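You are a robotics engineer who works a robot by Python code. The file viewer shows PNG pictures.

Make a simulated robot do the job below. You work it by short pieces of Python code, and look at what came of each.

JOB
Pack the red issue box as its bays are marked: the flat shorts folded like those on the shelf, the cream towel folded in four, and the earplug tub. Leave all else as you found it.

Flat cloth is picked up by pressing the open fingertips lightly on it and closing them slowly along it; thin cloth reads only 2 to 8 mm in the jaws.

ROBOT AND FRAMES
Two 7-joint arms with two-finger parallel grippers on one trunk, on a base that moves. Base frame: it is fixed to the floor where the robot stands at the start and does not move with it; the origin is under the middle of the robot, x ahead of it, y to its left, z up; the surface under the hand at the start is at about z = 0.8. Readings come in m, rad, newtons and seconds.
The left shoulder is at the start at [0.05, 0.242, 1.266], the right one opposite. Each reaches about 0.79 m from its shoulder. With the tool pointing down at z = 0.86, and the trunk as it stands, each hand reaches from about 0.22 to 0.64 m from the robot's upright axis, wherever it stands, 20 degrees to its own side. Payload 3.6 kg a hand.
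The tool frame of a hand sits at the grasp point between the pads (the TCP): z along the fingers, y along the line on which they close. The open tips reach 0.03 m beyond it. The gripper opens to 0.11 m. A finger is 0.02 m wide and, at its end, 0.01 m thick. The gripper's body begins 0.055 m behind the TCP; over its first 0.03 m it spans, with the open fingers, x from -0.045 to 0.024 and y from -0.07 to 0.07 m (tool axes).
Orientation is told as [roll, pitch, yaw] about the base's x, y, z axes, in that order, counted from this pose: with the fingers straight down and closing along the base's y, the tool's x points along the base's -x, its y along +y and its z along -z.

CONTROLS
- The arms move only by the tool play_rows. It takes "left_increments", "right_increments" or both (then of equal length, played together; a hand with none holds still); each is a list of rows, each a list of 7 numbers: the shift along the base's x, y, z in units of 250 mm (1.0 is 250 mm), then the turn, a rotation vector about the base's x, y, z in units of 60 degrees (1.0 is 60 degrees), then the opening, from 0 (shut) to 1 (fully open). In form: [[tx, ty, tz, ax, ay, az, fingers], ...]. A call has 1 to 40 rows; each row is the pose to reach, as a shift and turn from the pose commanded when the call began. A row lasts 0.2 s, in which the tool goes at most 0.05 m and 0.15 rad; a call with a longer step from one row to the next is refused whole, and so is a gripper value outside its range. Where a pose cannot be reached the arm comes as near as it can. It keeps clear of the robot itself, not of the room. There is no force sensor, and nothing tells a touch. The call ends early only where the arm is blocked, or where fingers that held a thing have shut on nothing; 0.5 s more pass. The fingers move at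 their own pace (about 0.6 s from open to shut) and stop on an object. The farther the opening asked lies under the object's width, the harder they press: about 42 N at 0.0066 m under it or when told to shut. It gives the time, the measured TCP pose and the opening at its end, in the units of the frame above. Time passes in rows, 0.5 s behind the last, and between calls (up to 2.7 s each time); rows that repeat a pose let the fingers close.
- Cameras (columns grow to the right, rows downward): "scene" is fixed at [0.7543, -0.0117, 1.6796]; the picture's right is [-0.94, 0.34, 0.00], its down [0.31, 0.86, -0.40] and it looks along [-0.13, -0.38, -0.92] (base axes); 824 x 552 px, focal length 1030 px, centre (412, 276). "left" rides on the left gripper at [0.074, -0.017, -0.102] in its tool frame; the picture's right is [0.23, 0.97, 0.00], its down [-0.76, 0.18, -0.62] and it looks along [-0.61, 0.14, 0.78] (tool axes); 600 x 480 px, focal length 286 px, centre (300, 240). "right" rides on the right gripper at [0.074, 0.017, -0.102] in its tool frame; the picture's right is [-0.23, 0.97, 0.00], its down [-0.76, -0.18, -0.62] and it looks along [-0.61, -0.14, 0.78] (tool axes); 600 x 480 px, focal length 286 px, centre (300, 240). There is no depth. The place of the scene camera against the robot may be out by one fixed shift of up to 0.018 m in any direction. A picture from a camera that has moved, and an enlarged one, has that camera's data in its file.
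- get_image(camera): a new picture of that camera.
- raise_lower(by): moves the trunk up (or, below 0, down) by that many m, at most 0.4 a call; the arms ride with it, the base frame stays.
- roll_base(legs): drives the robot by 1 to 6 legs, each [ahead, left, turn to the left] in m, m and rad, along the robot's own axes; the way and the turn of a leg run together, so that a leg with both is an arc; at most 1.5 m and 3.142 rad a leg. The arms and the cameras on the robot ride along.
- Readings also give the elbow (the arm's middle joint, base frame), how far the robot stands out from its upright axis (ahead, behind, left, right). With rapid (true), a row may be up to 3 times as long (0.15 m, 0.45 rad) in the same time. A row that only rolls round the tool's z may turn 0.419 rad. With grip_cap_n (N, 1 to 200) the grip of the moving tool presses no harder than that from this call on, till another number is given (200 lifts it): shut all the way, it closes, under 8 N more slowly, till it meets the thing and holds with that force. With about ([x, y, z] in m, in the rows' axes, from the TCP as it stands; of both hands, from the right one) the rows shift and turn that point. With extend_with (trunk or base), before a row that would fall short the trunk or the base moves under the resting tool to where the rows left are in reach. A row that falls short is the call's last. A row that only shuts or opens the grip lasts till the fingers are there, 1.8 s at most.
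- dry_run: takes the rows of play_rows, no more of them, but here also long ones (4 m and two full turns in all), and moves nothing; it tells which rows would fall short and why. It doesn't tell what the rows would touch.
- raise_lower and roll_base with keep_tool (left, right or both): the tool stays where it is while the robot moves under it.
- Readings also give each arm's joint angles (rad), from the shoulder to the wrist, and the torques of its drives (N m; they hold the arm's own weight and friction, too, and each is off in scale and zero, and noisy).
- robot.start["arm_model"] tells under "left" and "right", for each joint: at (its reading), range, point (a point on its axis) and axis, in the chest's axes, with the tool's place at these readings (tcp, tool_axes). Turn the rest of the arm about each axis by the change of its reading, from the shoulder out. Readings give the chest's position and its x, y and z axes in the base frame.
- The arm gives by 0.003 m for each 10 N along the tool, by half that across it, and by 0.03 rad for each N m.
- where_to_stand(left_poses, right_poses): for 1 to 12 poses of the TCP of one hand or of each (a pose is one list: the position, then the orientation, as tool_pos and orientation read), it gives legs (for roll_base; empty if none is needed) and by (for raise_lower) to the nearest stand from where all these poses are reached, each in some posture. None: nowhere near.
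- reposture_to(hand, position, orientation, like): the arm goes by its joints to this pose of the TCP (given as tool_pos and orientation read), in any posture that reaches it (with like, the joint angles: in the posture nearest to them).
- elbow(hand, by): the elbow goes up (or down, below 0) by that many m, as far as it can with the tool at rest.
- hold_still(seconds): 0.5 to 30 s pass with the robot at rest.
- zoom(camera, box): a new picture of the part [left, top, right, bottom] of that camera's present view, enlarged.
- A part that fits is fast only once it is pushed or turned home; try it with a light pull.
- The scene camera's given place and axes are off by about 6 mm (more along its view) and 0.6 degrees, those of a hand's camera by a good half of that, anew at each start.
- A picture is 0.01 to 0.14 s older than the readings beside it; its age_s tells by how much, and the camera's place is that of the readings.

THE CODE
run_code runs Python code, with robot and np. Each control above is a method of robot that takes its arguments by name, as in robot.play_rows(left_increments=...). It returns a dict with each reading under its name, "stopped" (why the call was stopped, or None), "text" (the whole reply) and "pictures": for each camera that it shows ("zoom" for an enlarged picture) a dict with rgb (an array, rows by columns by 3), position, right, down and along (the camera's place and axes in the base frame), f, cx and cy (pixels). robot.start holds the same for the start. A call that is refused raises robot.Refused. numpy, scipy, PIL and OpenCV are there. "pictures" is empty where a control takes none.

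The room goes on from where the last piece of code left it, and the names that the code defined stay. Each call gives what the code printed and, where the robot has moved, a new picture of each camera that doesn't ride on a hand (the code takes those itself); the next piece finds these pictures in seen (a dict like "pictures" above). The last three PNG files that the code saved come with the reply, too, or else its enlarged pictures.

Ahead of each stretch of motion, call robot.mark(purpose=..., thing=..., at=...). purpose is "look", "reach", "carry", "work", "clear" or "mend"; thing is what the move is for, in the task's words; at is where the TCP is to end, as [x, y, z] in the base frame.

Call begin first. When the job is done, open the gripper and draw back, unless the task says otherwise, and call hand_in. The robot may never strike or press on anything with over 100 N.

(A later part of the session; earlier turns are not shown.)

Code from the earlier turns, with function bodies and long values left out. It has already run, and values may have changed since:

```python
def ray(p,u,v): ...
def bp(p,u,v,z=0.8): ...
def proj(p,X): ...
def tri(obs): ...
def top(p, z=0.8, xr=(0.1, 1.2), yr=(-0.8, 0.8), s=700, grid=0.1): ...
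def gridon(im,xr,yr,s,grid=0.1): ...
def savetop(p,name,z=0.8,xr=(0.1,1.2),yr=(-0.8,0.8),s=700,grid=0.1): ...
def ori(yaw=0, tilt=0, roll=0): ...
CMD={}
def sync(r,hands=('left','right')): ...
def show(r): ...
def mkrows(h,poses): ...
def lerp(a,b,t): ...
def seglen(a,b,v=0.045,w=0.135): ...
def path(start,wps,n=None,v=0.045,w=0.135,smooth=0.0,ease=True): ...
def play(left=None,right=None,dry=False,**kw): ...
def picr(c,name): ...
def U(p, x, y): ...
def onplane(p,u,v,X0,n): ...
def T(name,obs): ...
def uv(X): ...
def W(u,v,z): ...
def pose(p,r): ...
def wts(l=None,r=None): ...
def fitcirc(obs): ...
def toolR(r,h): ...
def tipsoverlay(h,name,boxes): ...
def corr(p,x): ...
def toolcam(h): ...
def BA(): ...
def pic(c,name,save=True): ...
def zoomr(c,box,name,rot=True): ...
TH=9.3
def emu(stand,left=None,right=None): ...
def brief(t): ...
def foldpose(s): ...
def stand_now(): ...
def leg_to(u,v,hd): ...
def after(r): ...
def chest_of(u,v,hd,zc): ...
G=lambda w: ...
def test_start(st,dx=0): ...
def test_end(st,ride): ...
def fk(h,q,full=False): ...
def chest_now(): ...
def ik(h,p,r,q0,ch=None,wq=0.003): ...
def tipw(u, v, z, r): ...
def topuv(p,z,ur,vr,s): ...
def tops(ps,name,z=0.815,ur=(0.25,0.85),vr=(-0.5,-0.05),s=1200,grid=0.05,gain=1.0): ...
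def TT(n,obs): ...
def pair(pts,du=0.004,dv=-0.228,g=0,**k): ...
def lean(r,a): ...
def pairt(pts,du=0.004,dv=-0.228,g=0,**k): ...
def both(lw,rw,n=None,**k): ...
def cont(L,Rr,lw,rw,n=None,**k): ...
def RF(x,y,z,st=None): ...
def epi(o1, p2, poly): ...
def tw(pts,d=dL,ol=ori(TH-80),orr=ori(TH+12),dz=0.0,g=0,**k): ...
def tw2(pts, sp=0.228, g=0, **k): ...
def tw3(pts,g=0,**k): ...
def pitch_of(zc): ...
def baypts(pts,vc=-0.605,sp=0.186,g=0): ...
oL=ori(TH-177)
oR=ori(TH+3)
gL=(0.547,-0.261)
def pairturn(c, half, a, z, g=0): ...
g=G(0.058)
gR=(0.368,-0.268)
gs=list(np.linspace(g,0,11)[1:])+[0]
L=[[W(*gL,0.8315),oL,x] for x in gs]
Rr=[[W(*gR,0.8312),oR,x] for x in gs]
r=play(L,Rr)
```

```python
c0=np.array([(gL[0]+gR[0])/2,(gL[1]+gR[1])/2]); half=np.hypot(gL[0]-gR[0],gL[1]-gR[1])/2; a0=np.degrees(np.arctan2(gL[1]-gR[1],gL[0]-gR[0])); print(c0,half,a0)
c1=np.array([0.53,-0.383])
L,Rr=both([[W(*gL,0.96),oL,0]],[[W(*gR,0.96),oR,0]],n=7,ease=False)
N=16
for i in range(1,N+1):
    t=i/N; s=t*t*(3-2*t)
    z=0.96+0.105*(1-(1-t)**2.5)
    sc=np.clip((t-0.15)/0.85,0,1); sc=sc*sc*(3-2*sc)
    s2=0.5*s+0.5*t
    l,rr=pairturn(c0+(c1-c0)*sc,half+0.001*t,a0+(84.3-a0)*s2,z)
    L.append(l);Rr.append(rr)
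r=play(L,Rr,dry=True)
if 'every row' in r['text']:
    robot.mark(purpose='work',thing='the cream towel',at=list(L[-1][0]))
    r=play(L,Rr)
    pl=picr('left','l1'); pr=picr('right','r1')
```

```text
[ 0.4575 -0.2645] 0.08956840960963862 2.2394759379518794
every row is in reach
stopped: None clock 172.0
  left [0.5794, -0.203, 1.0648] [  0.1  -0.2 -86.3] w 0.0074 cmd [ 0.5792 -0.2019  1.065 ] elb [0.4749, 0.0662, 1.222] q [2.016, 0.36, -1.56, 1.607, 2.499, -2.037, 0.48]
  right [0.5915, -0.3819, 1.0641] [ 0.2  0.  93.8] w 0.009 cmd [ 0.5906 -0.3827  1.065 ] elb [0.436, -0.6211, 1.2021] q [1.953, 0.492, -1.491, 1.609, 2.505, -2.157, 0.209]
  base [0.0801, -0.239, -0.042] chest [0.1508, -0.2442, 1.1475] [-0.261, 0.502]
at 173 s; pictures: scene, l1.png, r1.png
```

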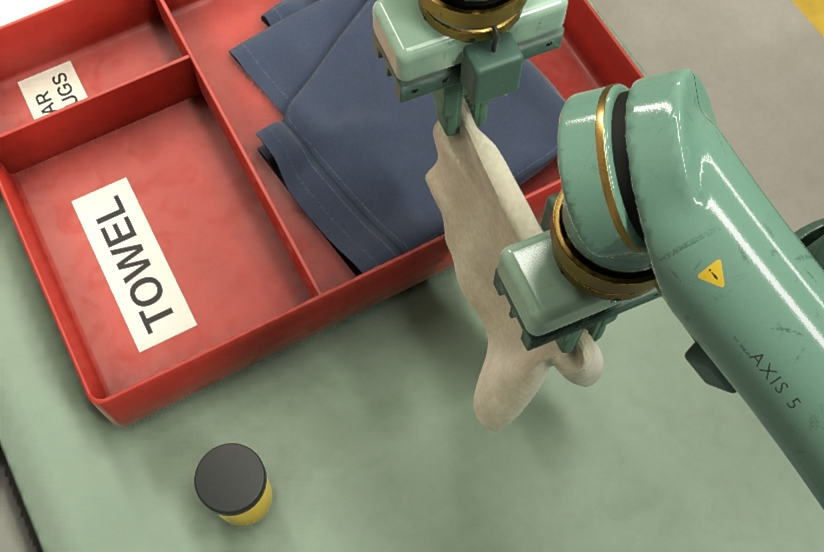

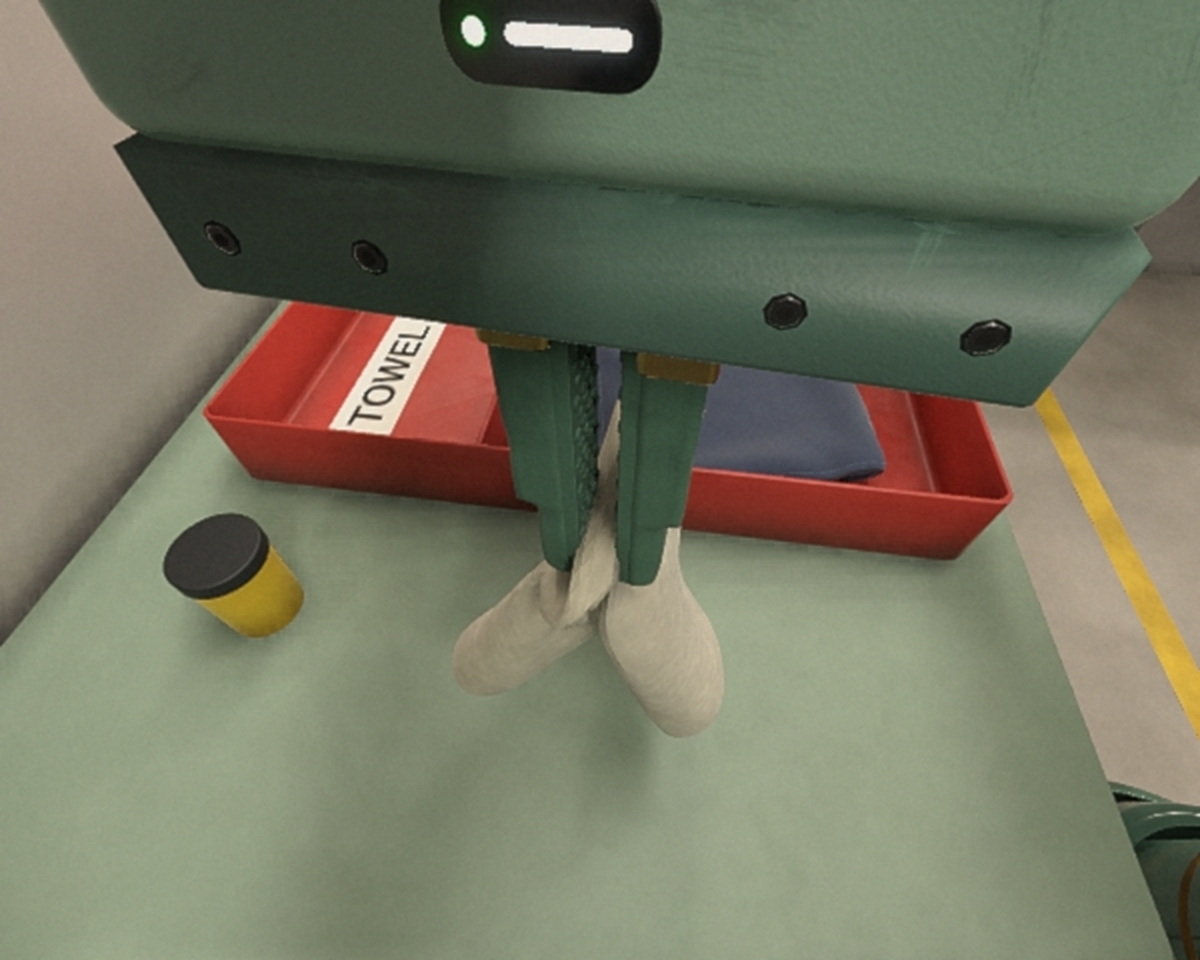

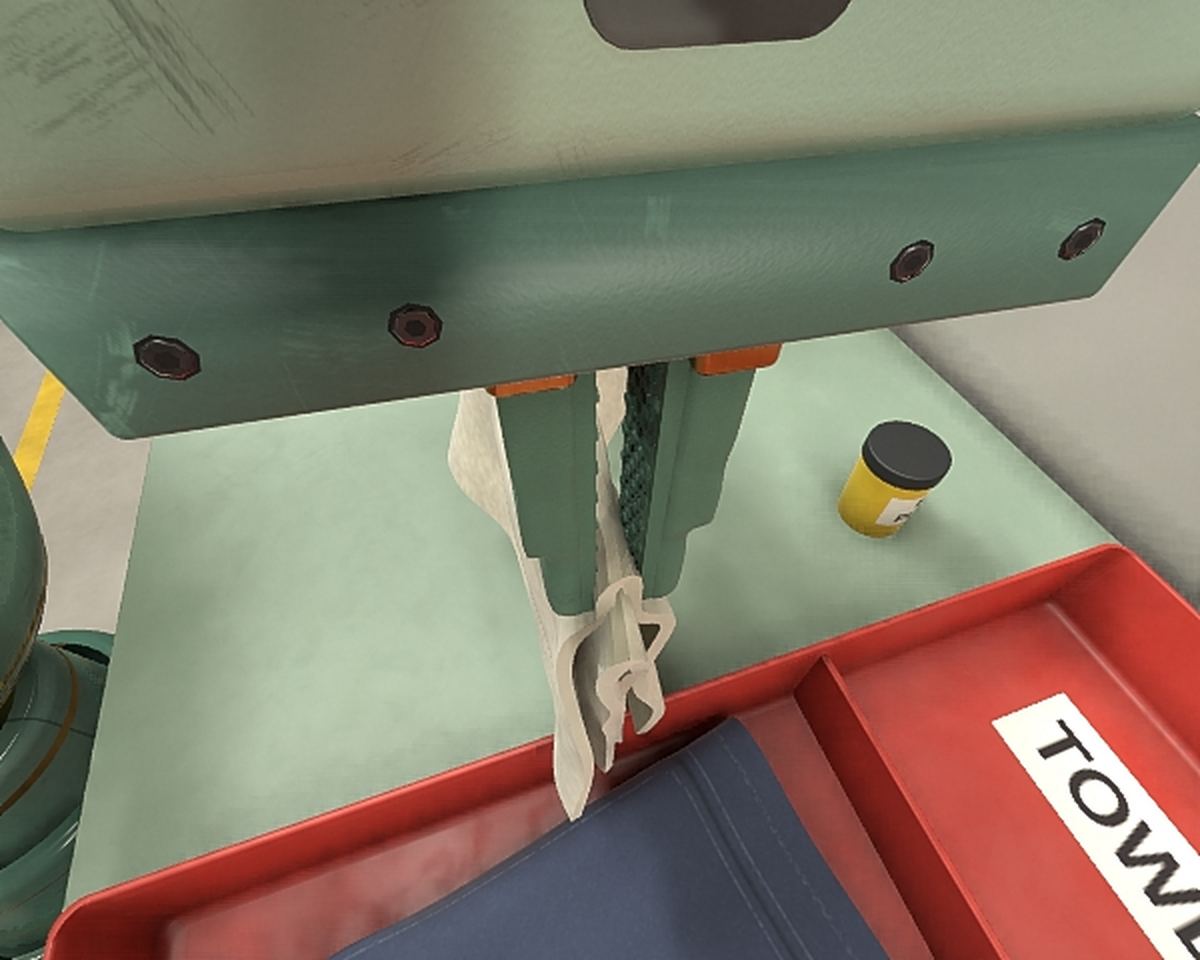

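```python
zs=zoomr('scene',[380,80,660,460],'zs',rot=False)
zl=zoomr('left',[210,90,400,240],'zl')
zr=zoomr('right',[230,50,400,300],'zr')
```

```text
at 173 s; pictures: zs.png, zl.png, zr.png
```

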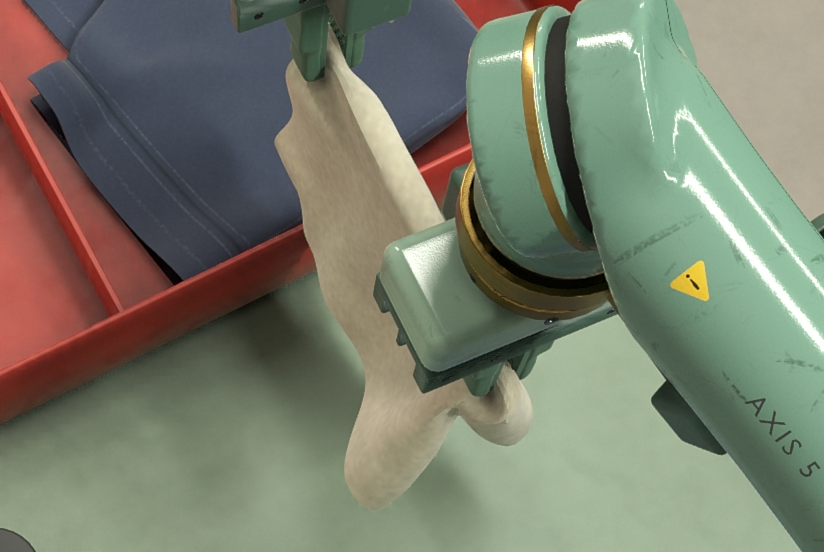

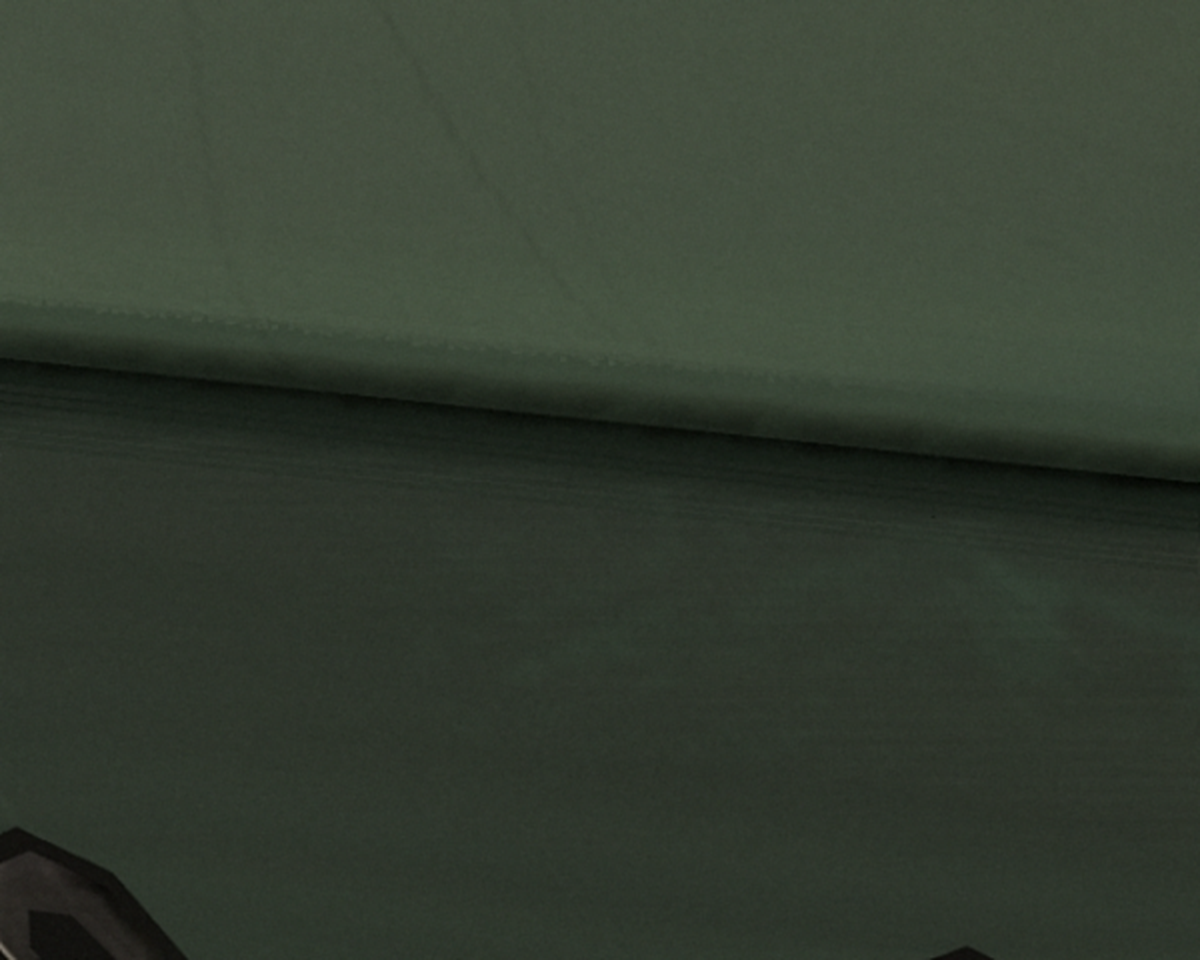

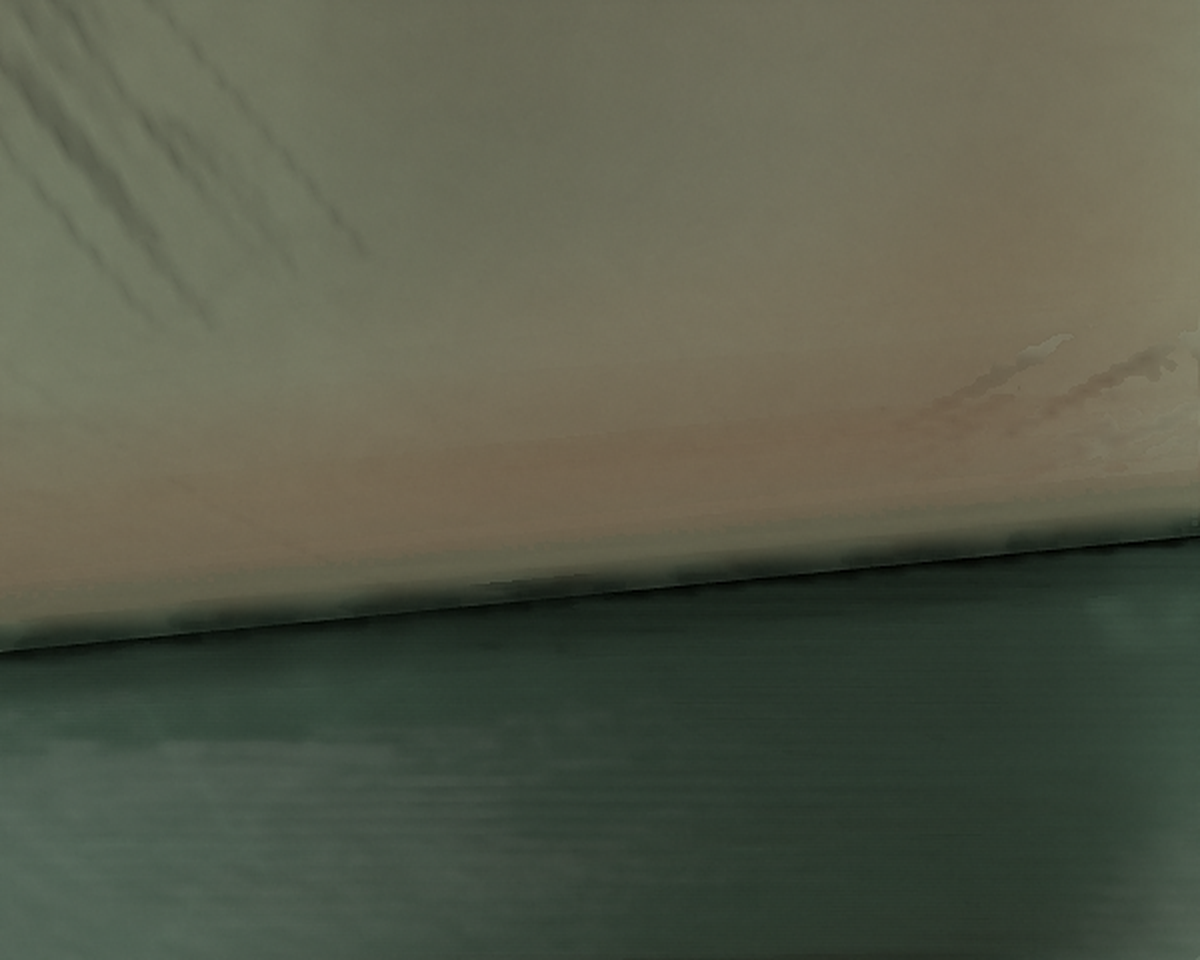

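```python
zl=zoomr('left',[400,460,780,764],'zl')
zr=zoomr('right',[440,540,800,828],'zr')
ps=pic('scene','s1',False)
TT('far lobe',[(ps,495,424),U(pl,470,680)])
TT('near lobe',[(ps,590,380),U(pl,690,725)])
for h in CMD: print(h,uv(CMD[h][0]))
```

```text
far lobe [ 0.595 -0.287  0.933] [0.0002 0.0002]
near lobe [ 0.502 -0.293  0.891] [0.0014 0.0014]
left [ 0.539 -0.293  1.065]
right [ 0.521 -0.473  1.065]
at 173 s; pictures: zl.png, zr.png
```

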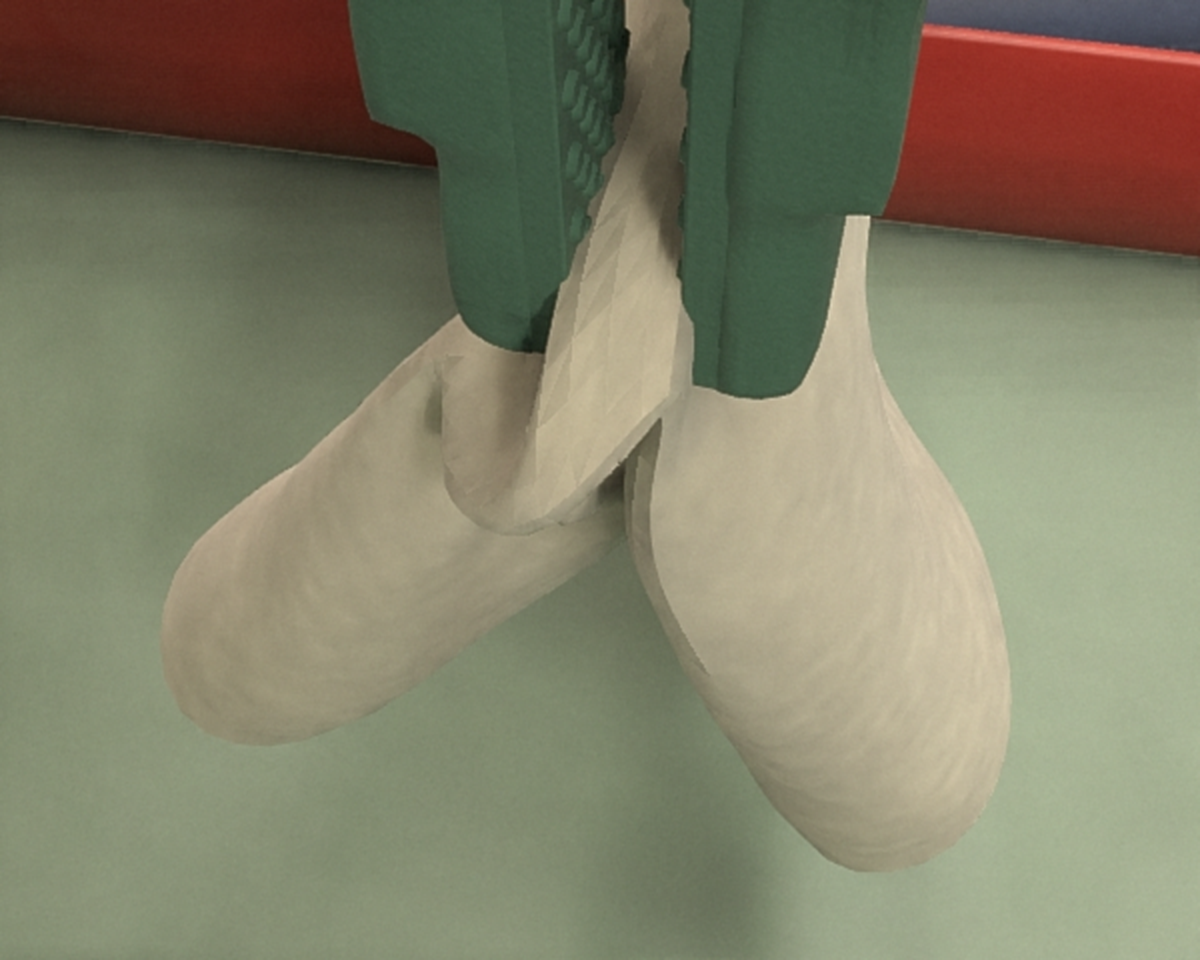

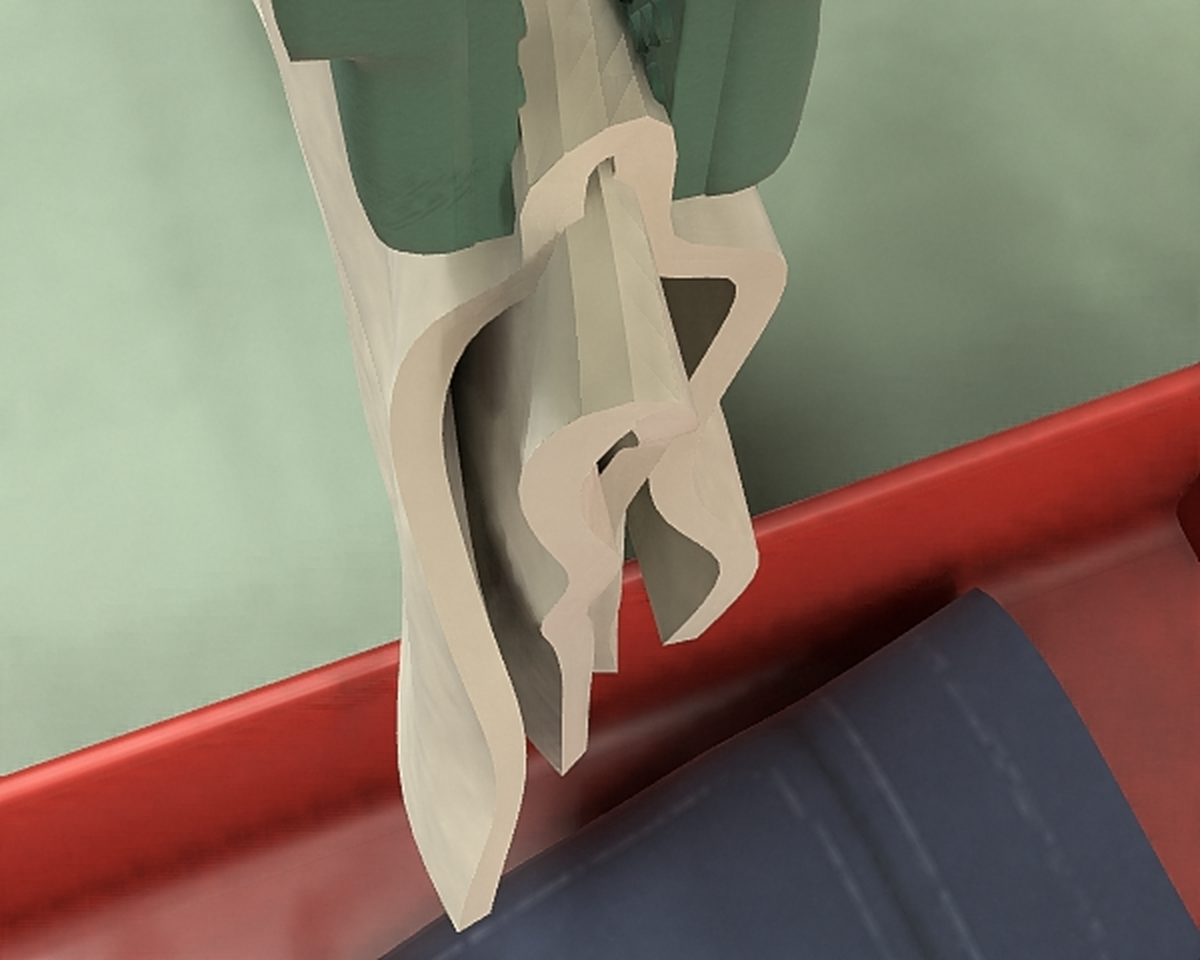

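```python
for st in [(0.09,-0.52,-6),(0.08,-0.52,-6),(0.085,-0.525,-8)]:
    l,rr=baypts([(0.6,1.035,0),(0.75,1.035,25),(0.885,1.025,42),(0.885,0.98,42),(0.80,0.955,38),(0.765,0.93,33),(0.70,0.825,28)],sp=0.181)
    print(st,brief(emu((*st,1.1475),l,rr)))
    l,rr=baypts([(0.6,1.035,0),(0.75,1.035,25),(0.90,1.025,48),(0.90,0.98,48),(0.80,0.955,42),(0.765,0.93,38),(0.70,0.825,35)],sp=0.181)
    print(st,brief(emu((*st,1.1475),l,rr)))
```

```text
(0.09, -0.52, -6) OK
(0.09, -0.52, -6) OK
(0.08, -0.52, -6) OK
(0.08, -0.52, -6) OK
(0.085, -0.525, -8) right: row 3, 4 (row 3: is stretched; short by 0.01 m and 0.017 rad; another posture of reaches the last pose
(0.085, -0.525, -8) right: row 3, 4 (row 3: is stretched; short by 0.007 m and 0.017 rad; another posture of reaches the last pose
at 173 s; pictures: scene
```

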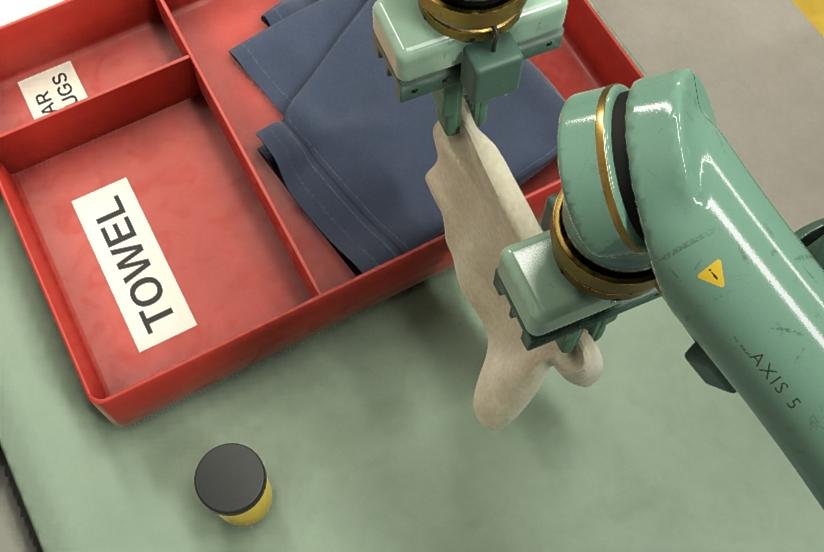

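```python
robot.mark(purpose='carry',thing='the cream towel',at=list(W(0.69,-0.603,0.852)))
r=after(robot.roll_base(legs=[leg_to(0.09,-0.52,-6)]))
if not r.get('stopped'):
    l,rr=baypts([(0.75,1.04,25),(0.885,1.03,44)],vc=-0.603,sp=0.181)
    L,Rr=both(l,rr,smooth=1.5,v=0.035)
    r=play(L,Rr,dry=True)
    if 'every row' in r['text']:
        r=play(L,Rr)
    pl=picr('left','l1'); pr=picr('right','r1')
```

```text
stopped: None clock 175.2
  left [0.6648, -0.411, 1.0652] [  0.1  -0.2 -80.5] w 0.0074 cmd [ 0.6648 -0.411   1.0652] elb [0.534, -0.153, 1.2222] q [2.018, 0.36, -1.56, 1.606, 2.499, -2.039, 0.478]
  right [0.6939, -0.5884, 1.0644] [ 0.2  0.  99.5] w 0.009 cmd [ 0.6939 -0.5884  1.0644] elb [0.5632, -0.8408, 1.2029] q [1.955, 0.494, -1.491, 1.611, 2.506, -2.157, 0.211]
  base [0.1748, -0.4979, 0.055] chest [0.2417, -0.4953, 1.1474] [-0.261, 0.502]
  stand [ 0.092  -0.5196 -6.1487] L [ 0.59  -0.513  1.065] R [ 0.59  -0.693  1.064] [0.57, 0.3, 0.38, 0.43]
every row is in reach
stopped: None clock 177.9
  left [0.9348, -0.3657, 1.0509] [ 43.9   0.  -80.8] w 0.007 cmd [ 0.9356 -0.3661  1.0516] elb [0.5589, -0.235, 1.1581] q [1.789, 0.089, -1.447, 0.805, 1.316, -1.384, -0.272]
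  right [0.9641, -0.5441, 1.0512] [-43.8   0.   99.4] w 0.0086 cmd [ 0.9649 -0.5447  1.0516] elb [0.5871, -0.711, 1.146] q [1.733, 0.068, -1.248, 0.67, 1.285, -1.257, -0.693]
  base [0.1746, -0.4975, 0.055] chest [0.2418, -0.4945, 1.1476] [-0.261, 0.502]
at 179 s; pictures: scene, l1.png, r1.png
```

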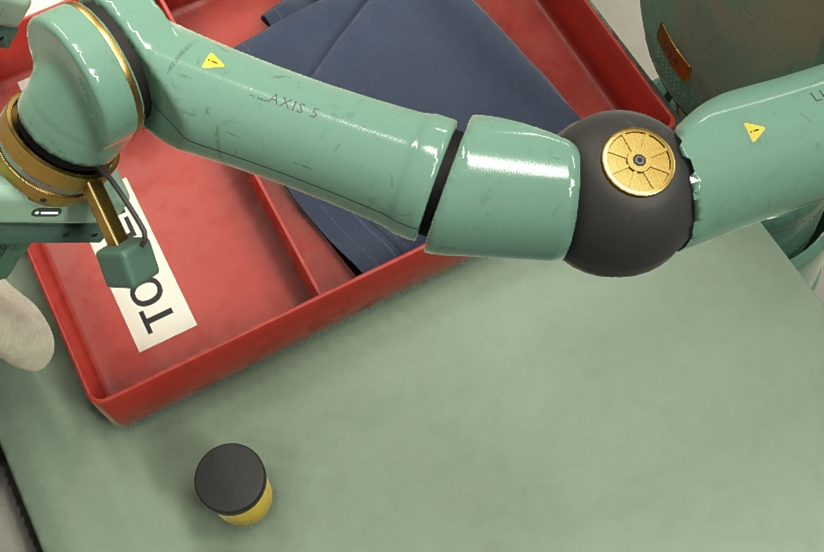

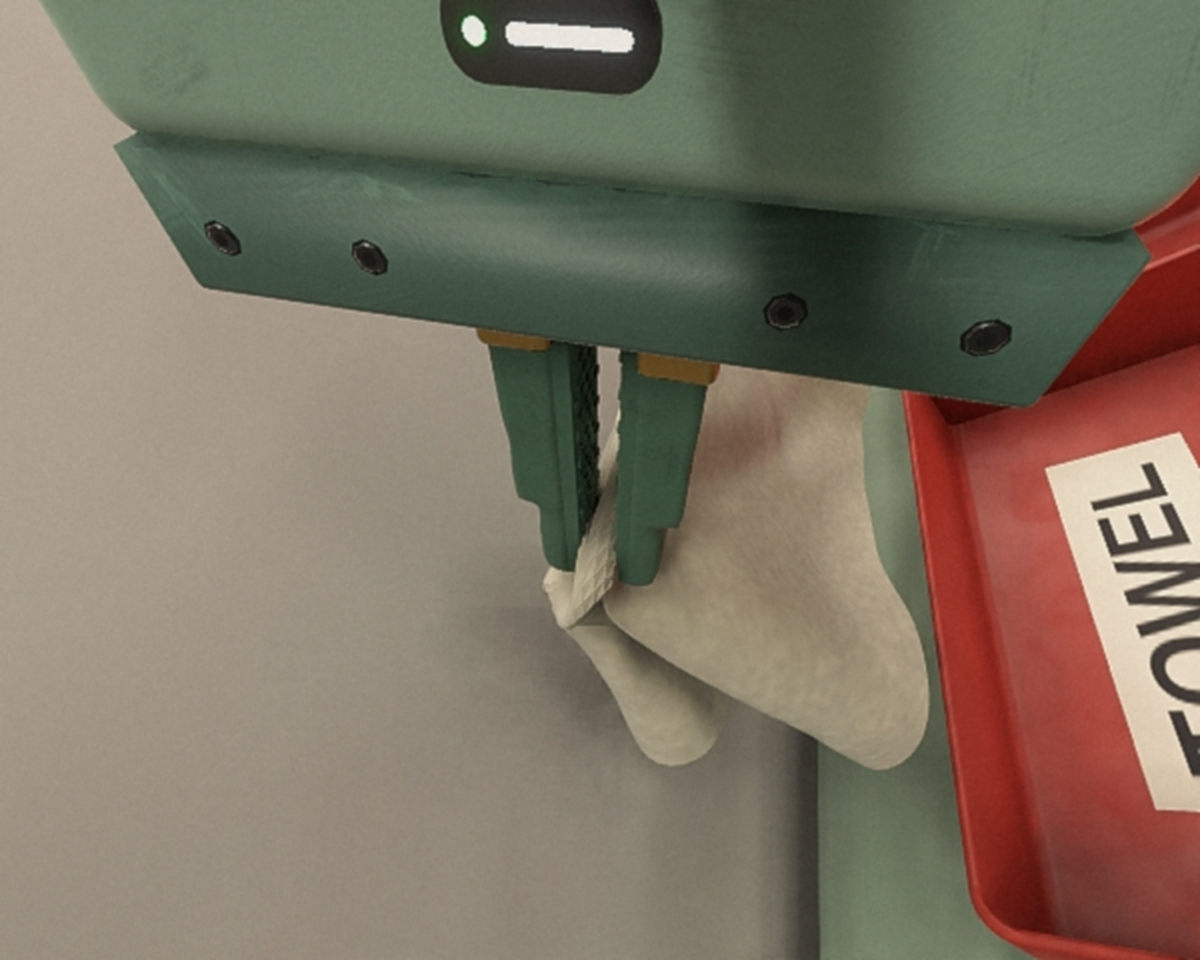

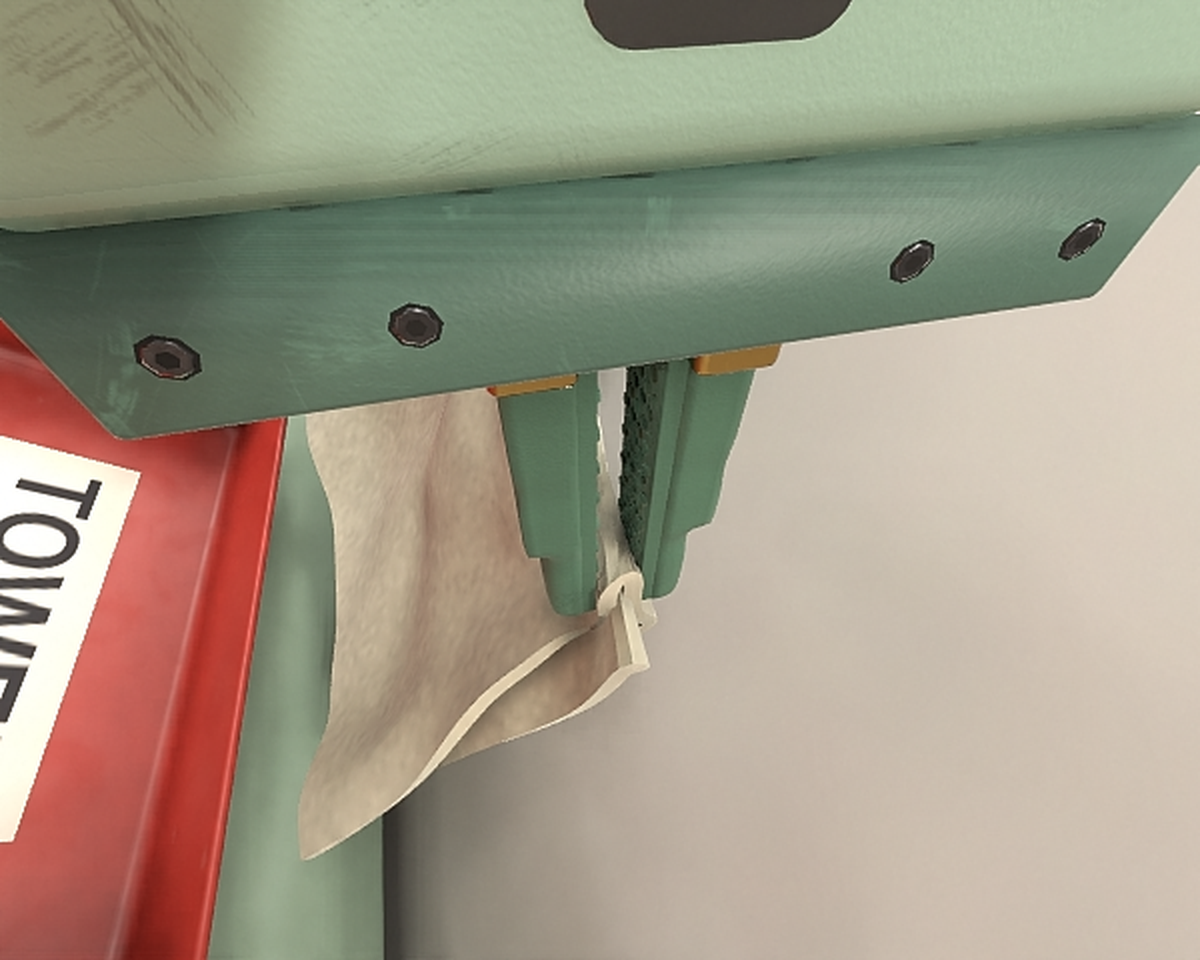

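```python
l,rr=baypts([(0.885,0.975,44),(0.82,0.95,40),(0.765,0.915,35)],vc=-0.603,sp=0.181)
L,Rr=both(l,rr,smooth=1.0,v=0.022)
r=play(L,Rr,dry=True)
if 'every row' in r['text']:
    robot.mark(purpose='carry',thing='the cream towel',at=list(W(0.69,-0.603,0.852)))
    r=play(L,Rr)
pl=picr('left','l1'); pr=picr('right','r1')
```

```text
every row is in reach
stopped: None clock 182.1
  left [0.8202, -0.3846, 0.9392] [ 35.2  -0.2 -80.4] w 0.007 cmd [ 0.8208 -0.3849  0.9396] elb [0.5451, -0.1652, 1.109] q [1.639, 0.318, -1.555, 1.433, 1.349, -1.6, 0.215]
  right [0.8493, -0.5622, 0.9396] [-35.2   0.   99.3] w 0.0085 cmd [ 0.85   -0.5635  0.9396] elb [0.57, -0.8131, 1.0792] q [1.515, 0.4, -1.354, 1.415, 1.286, -1.503, -0.201]
  base [0.1747, -0.4975, 0.055] chest [0.2416, -0.4945, 1.1479] [-0.261, 0.502]
at 183 s; pictures: scene, l1.png, r1.png
```

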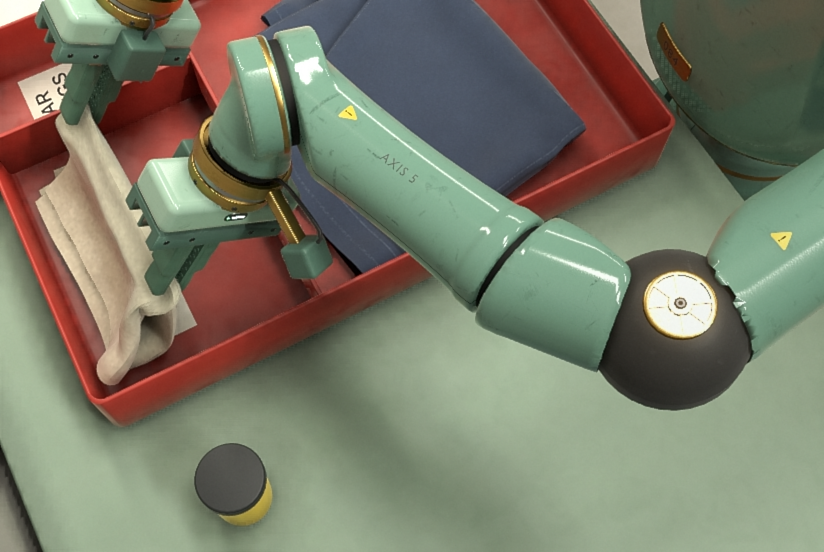

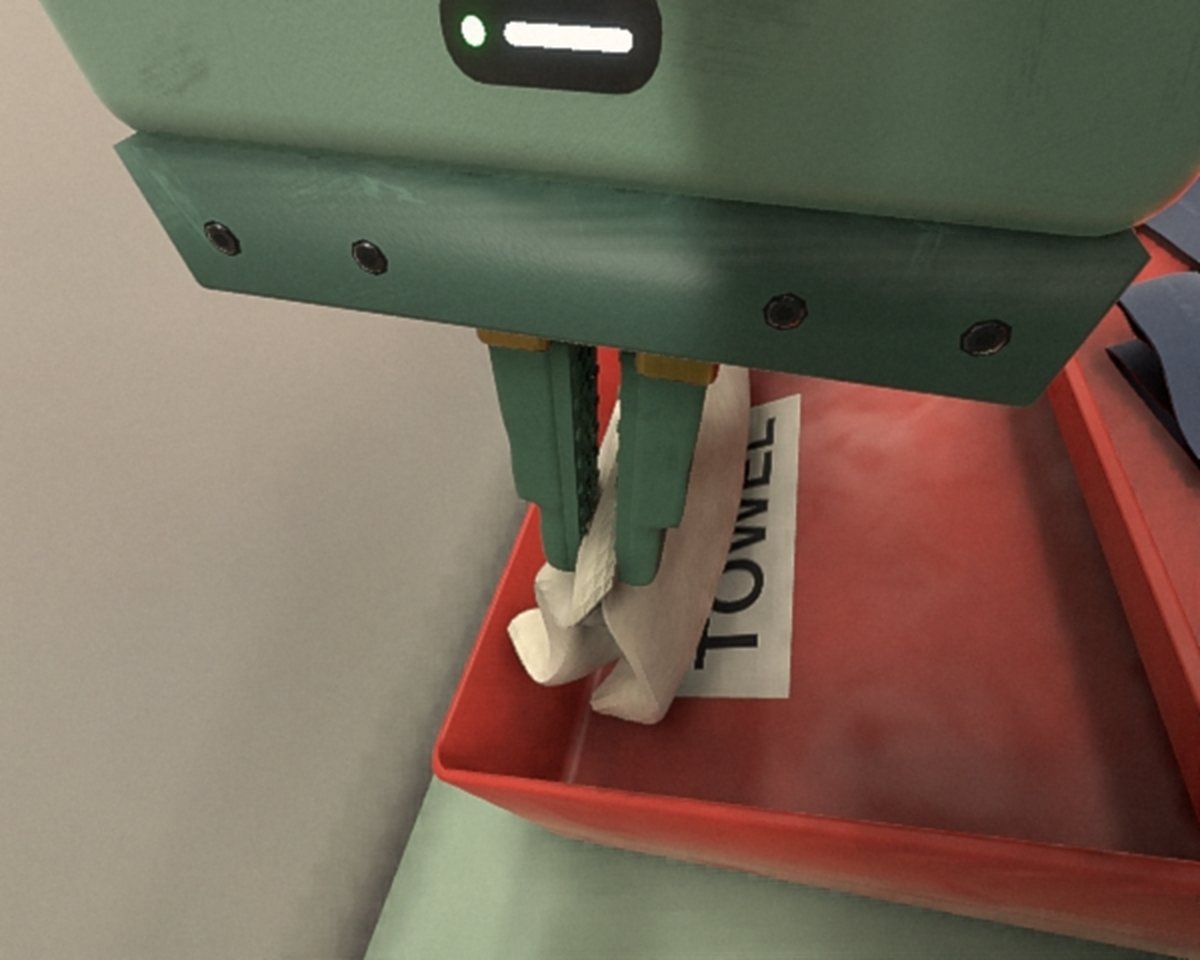

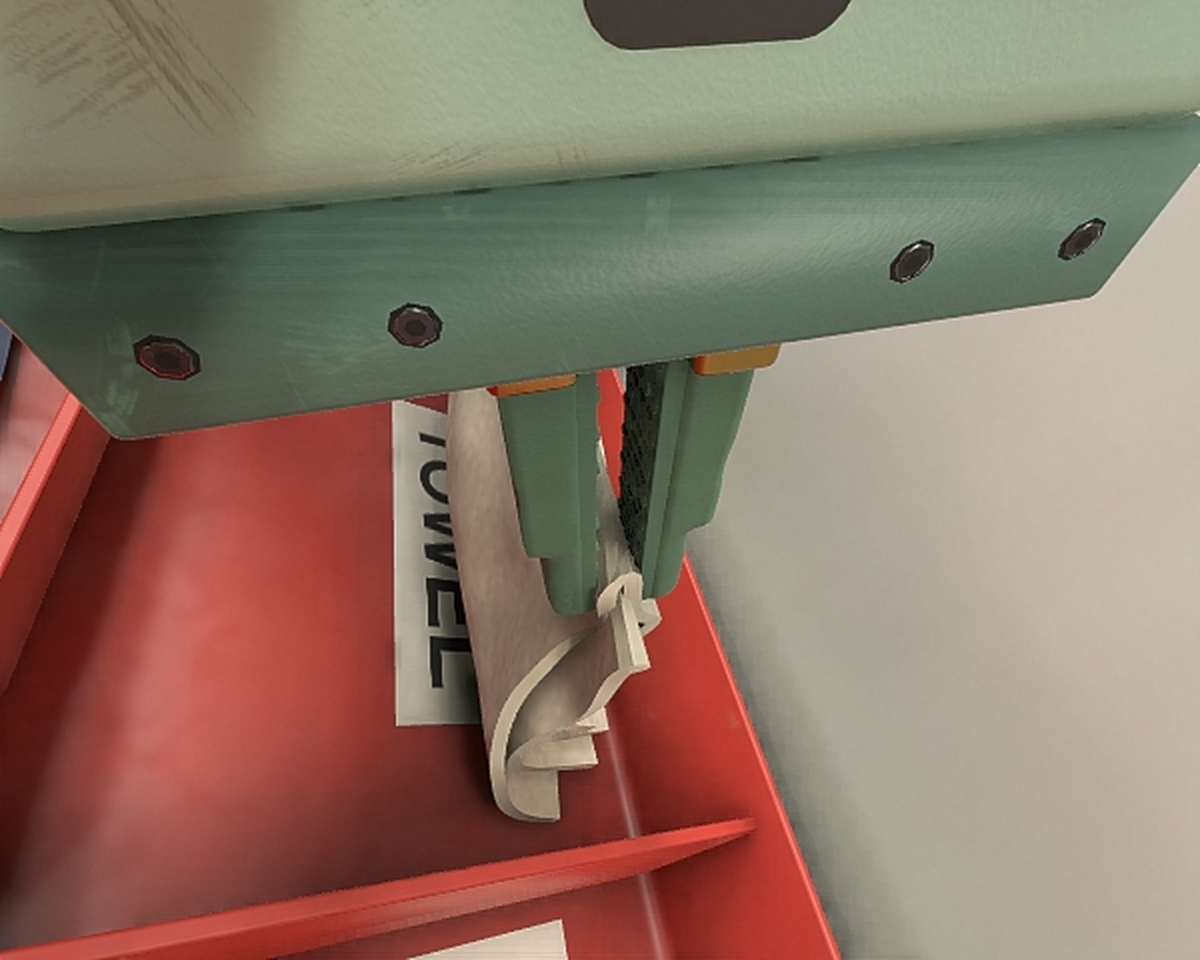

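```python
ps=pic('scene','s1',False)
tops([ps,pl,pr],'t.png',z=0.857,ur=(0.60,0.90),vr=(-0.80,-0.43),s=1500,grid=0.02)
tops([ps,pl,pr],'t2.png',z=0.808,ur=(0.60,0.90),vr=(-0.80,-0.43),s=1500,grid=0.02)
```

```text
at 183 s; pictures: t.png, t2.png
```

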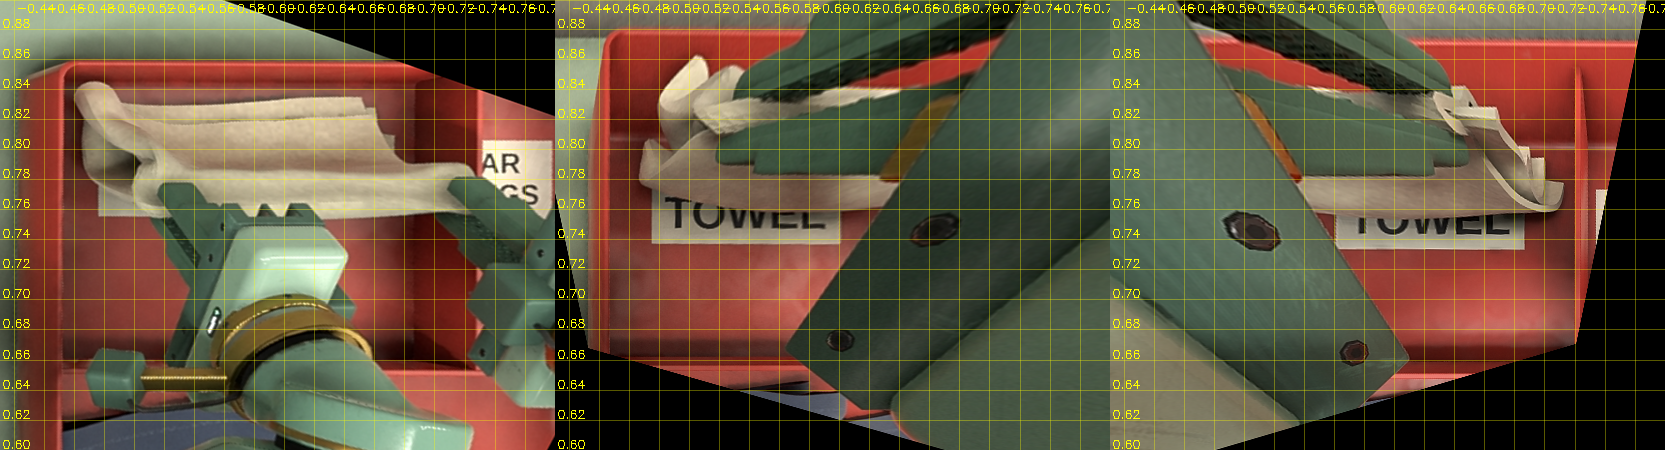

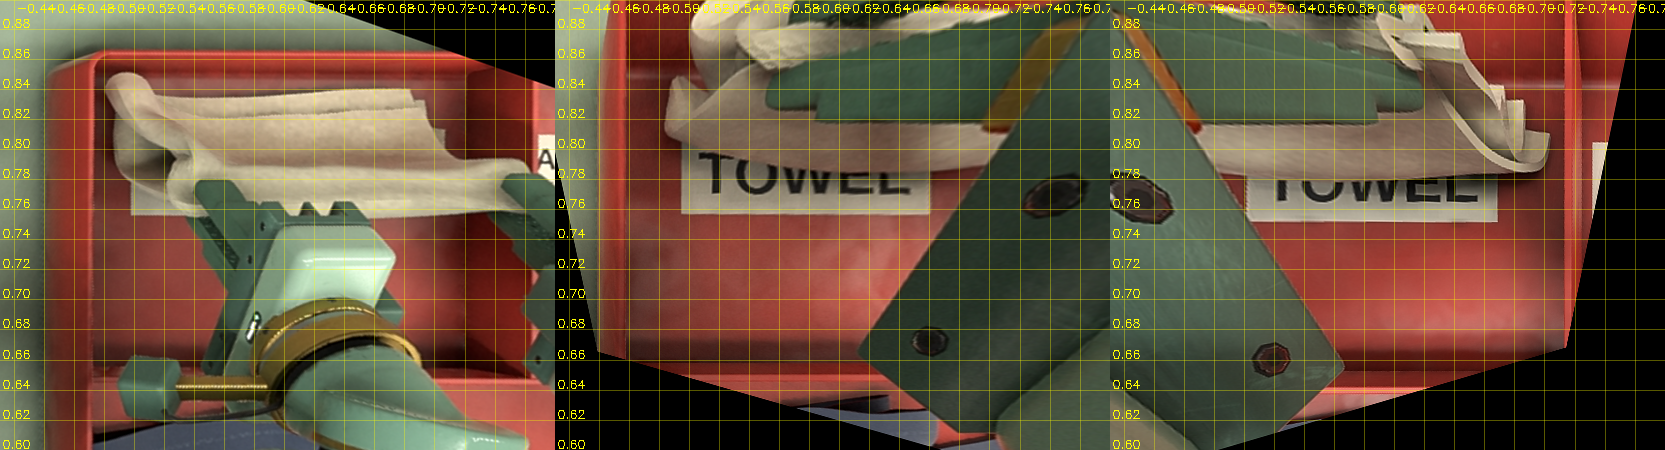

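```python
l,rr=baypts([(0.733,0.893,31),(0.708,0.862,26),(0.702,0.830,23)],vc=-0.601,sp=0.181)
L,Rr=both(l,rr,smooth=1.0,v=0.016)
r=play(L,Rr,dry=True)
if 'every row' in r['text']:
    robot.mark(purpose='carry',thing='the cream towel',at=list(L[-1][0]))
    r=play(L,Rr)
pl=picr('left','l1'); pr=picr('right','r1')
```

```text
every row is in reach
stopped: None clock 185.0
  left [0.7631, -0.3919, 0.8576] [ 23.3  -0.1 -80.5] w 0.007 cmd [ 0.7637 -0.3922  0.8576] elb [0.5369, -0.1601, 1.0719] q [1.518, 0.335, -1.592, 1.491, 1.435, -1.611, 0.257]
  right [0.7917, -0.5697, 0.858] [-23.3  -0.2  99.7] w 0.0083 cmd [ 0.793  -0.5709  0.8576] elb [0.5581, -0.824, 1.047] q [1.403, 0.436, -1.405, 1.487, 1.382, -1.56, -0.148]
  base [0.1746, -0.4975, 0.055] chest [0.2414, -0.4945, 1.1479] [-0.261, 0.502]
at 185 s; pictures: scene, l1.png, r1.png
```

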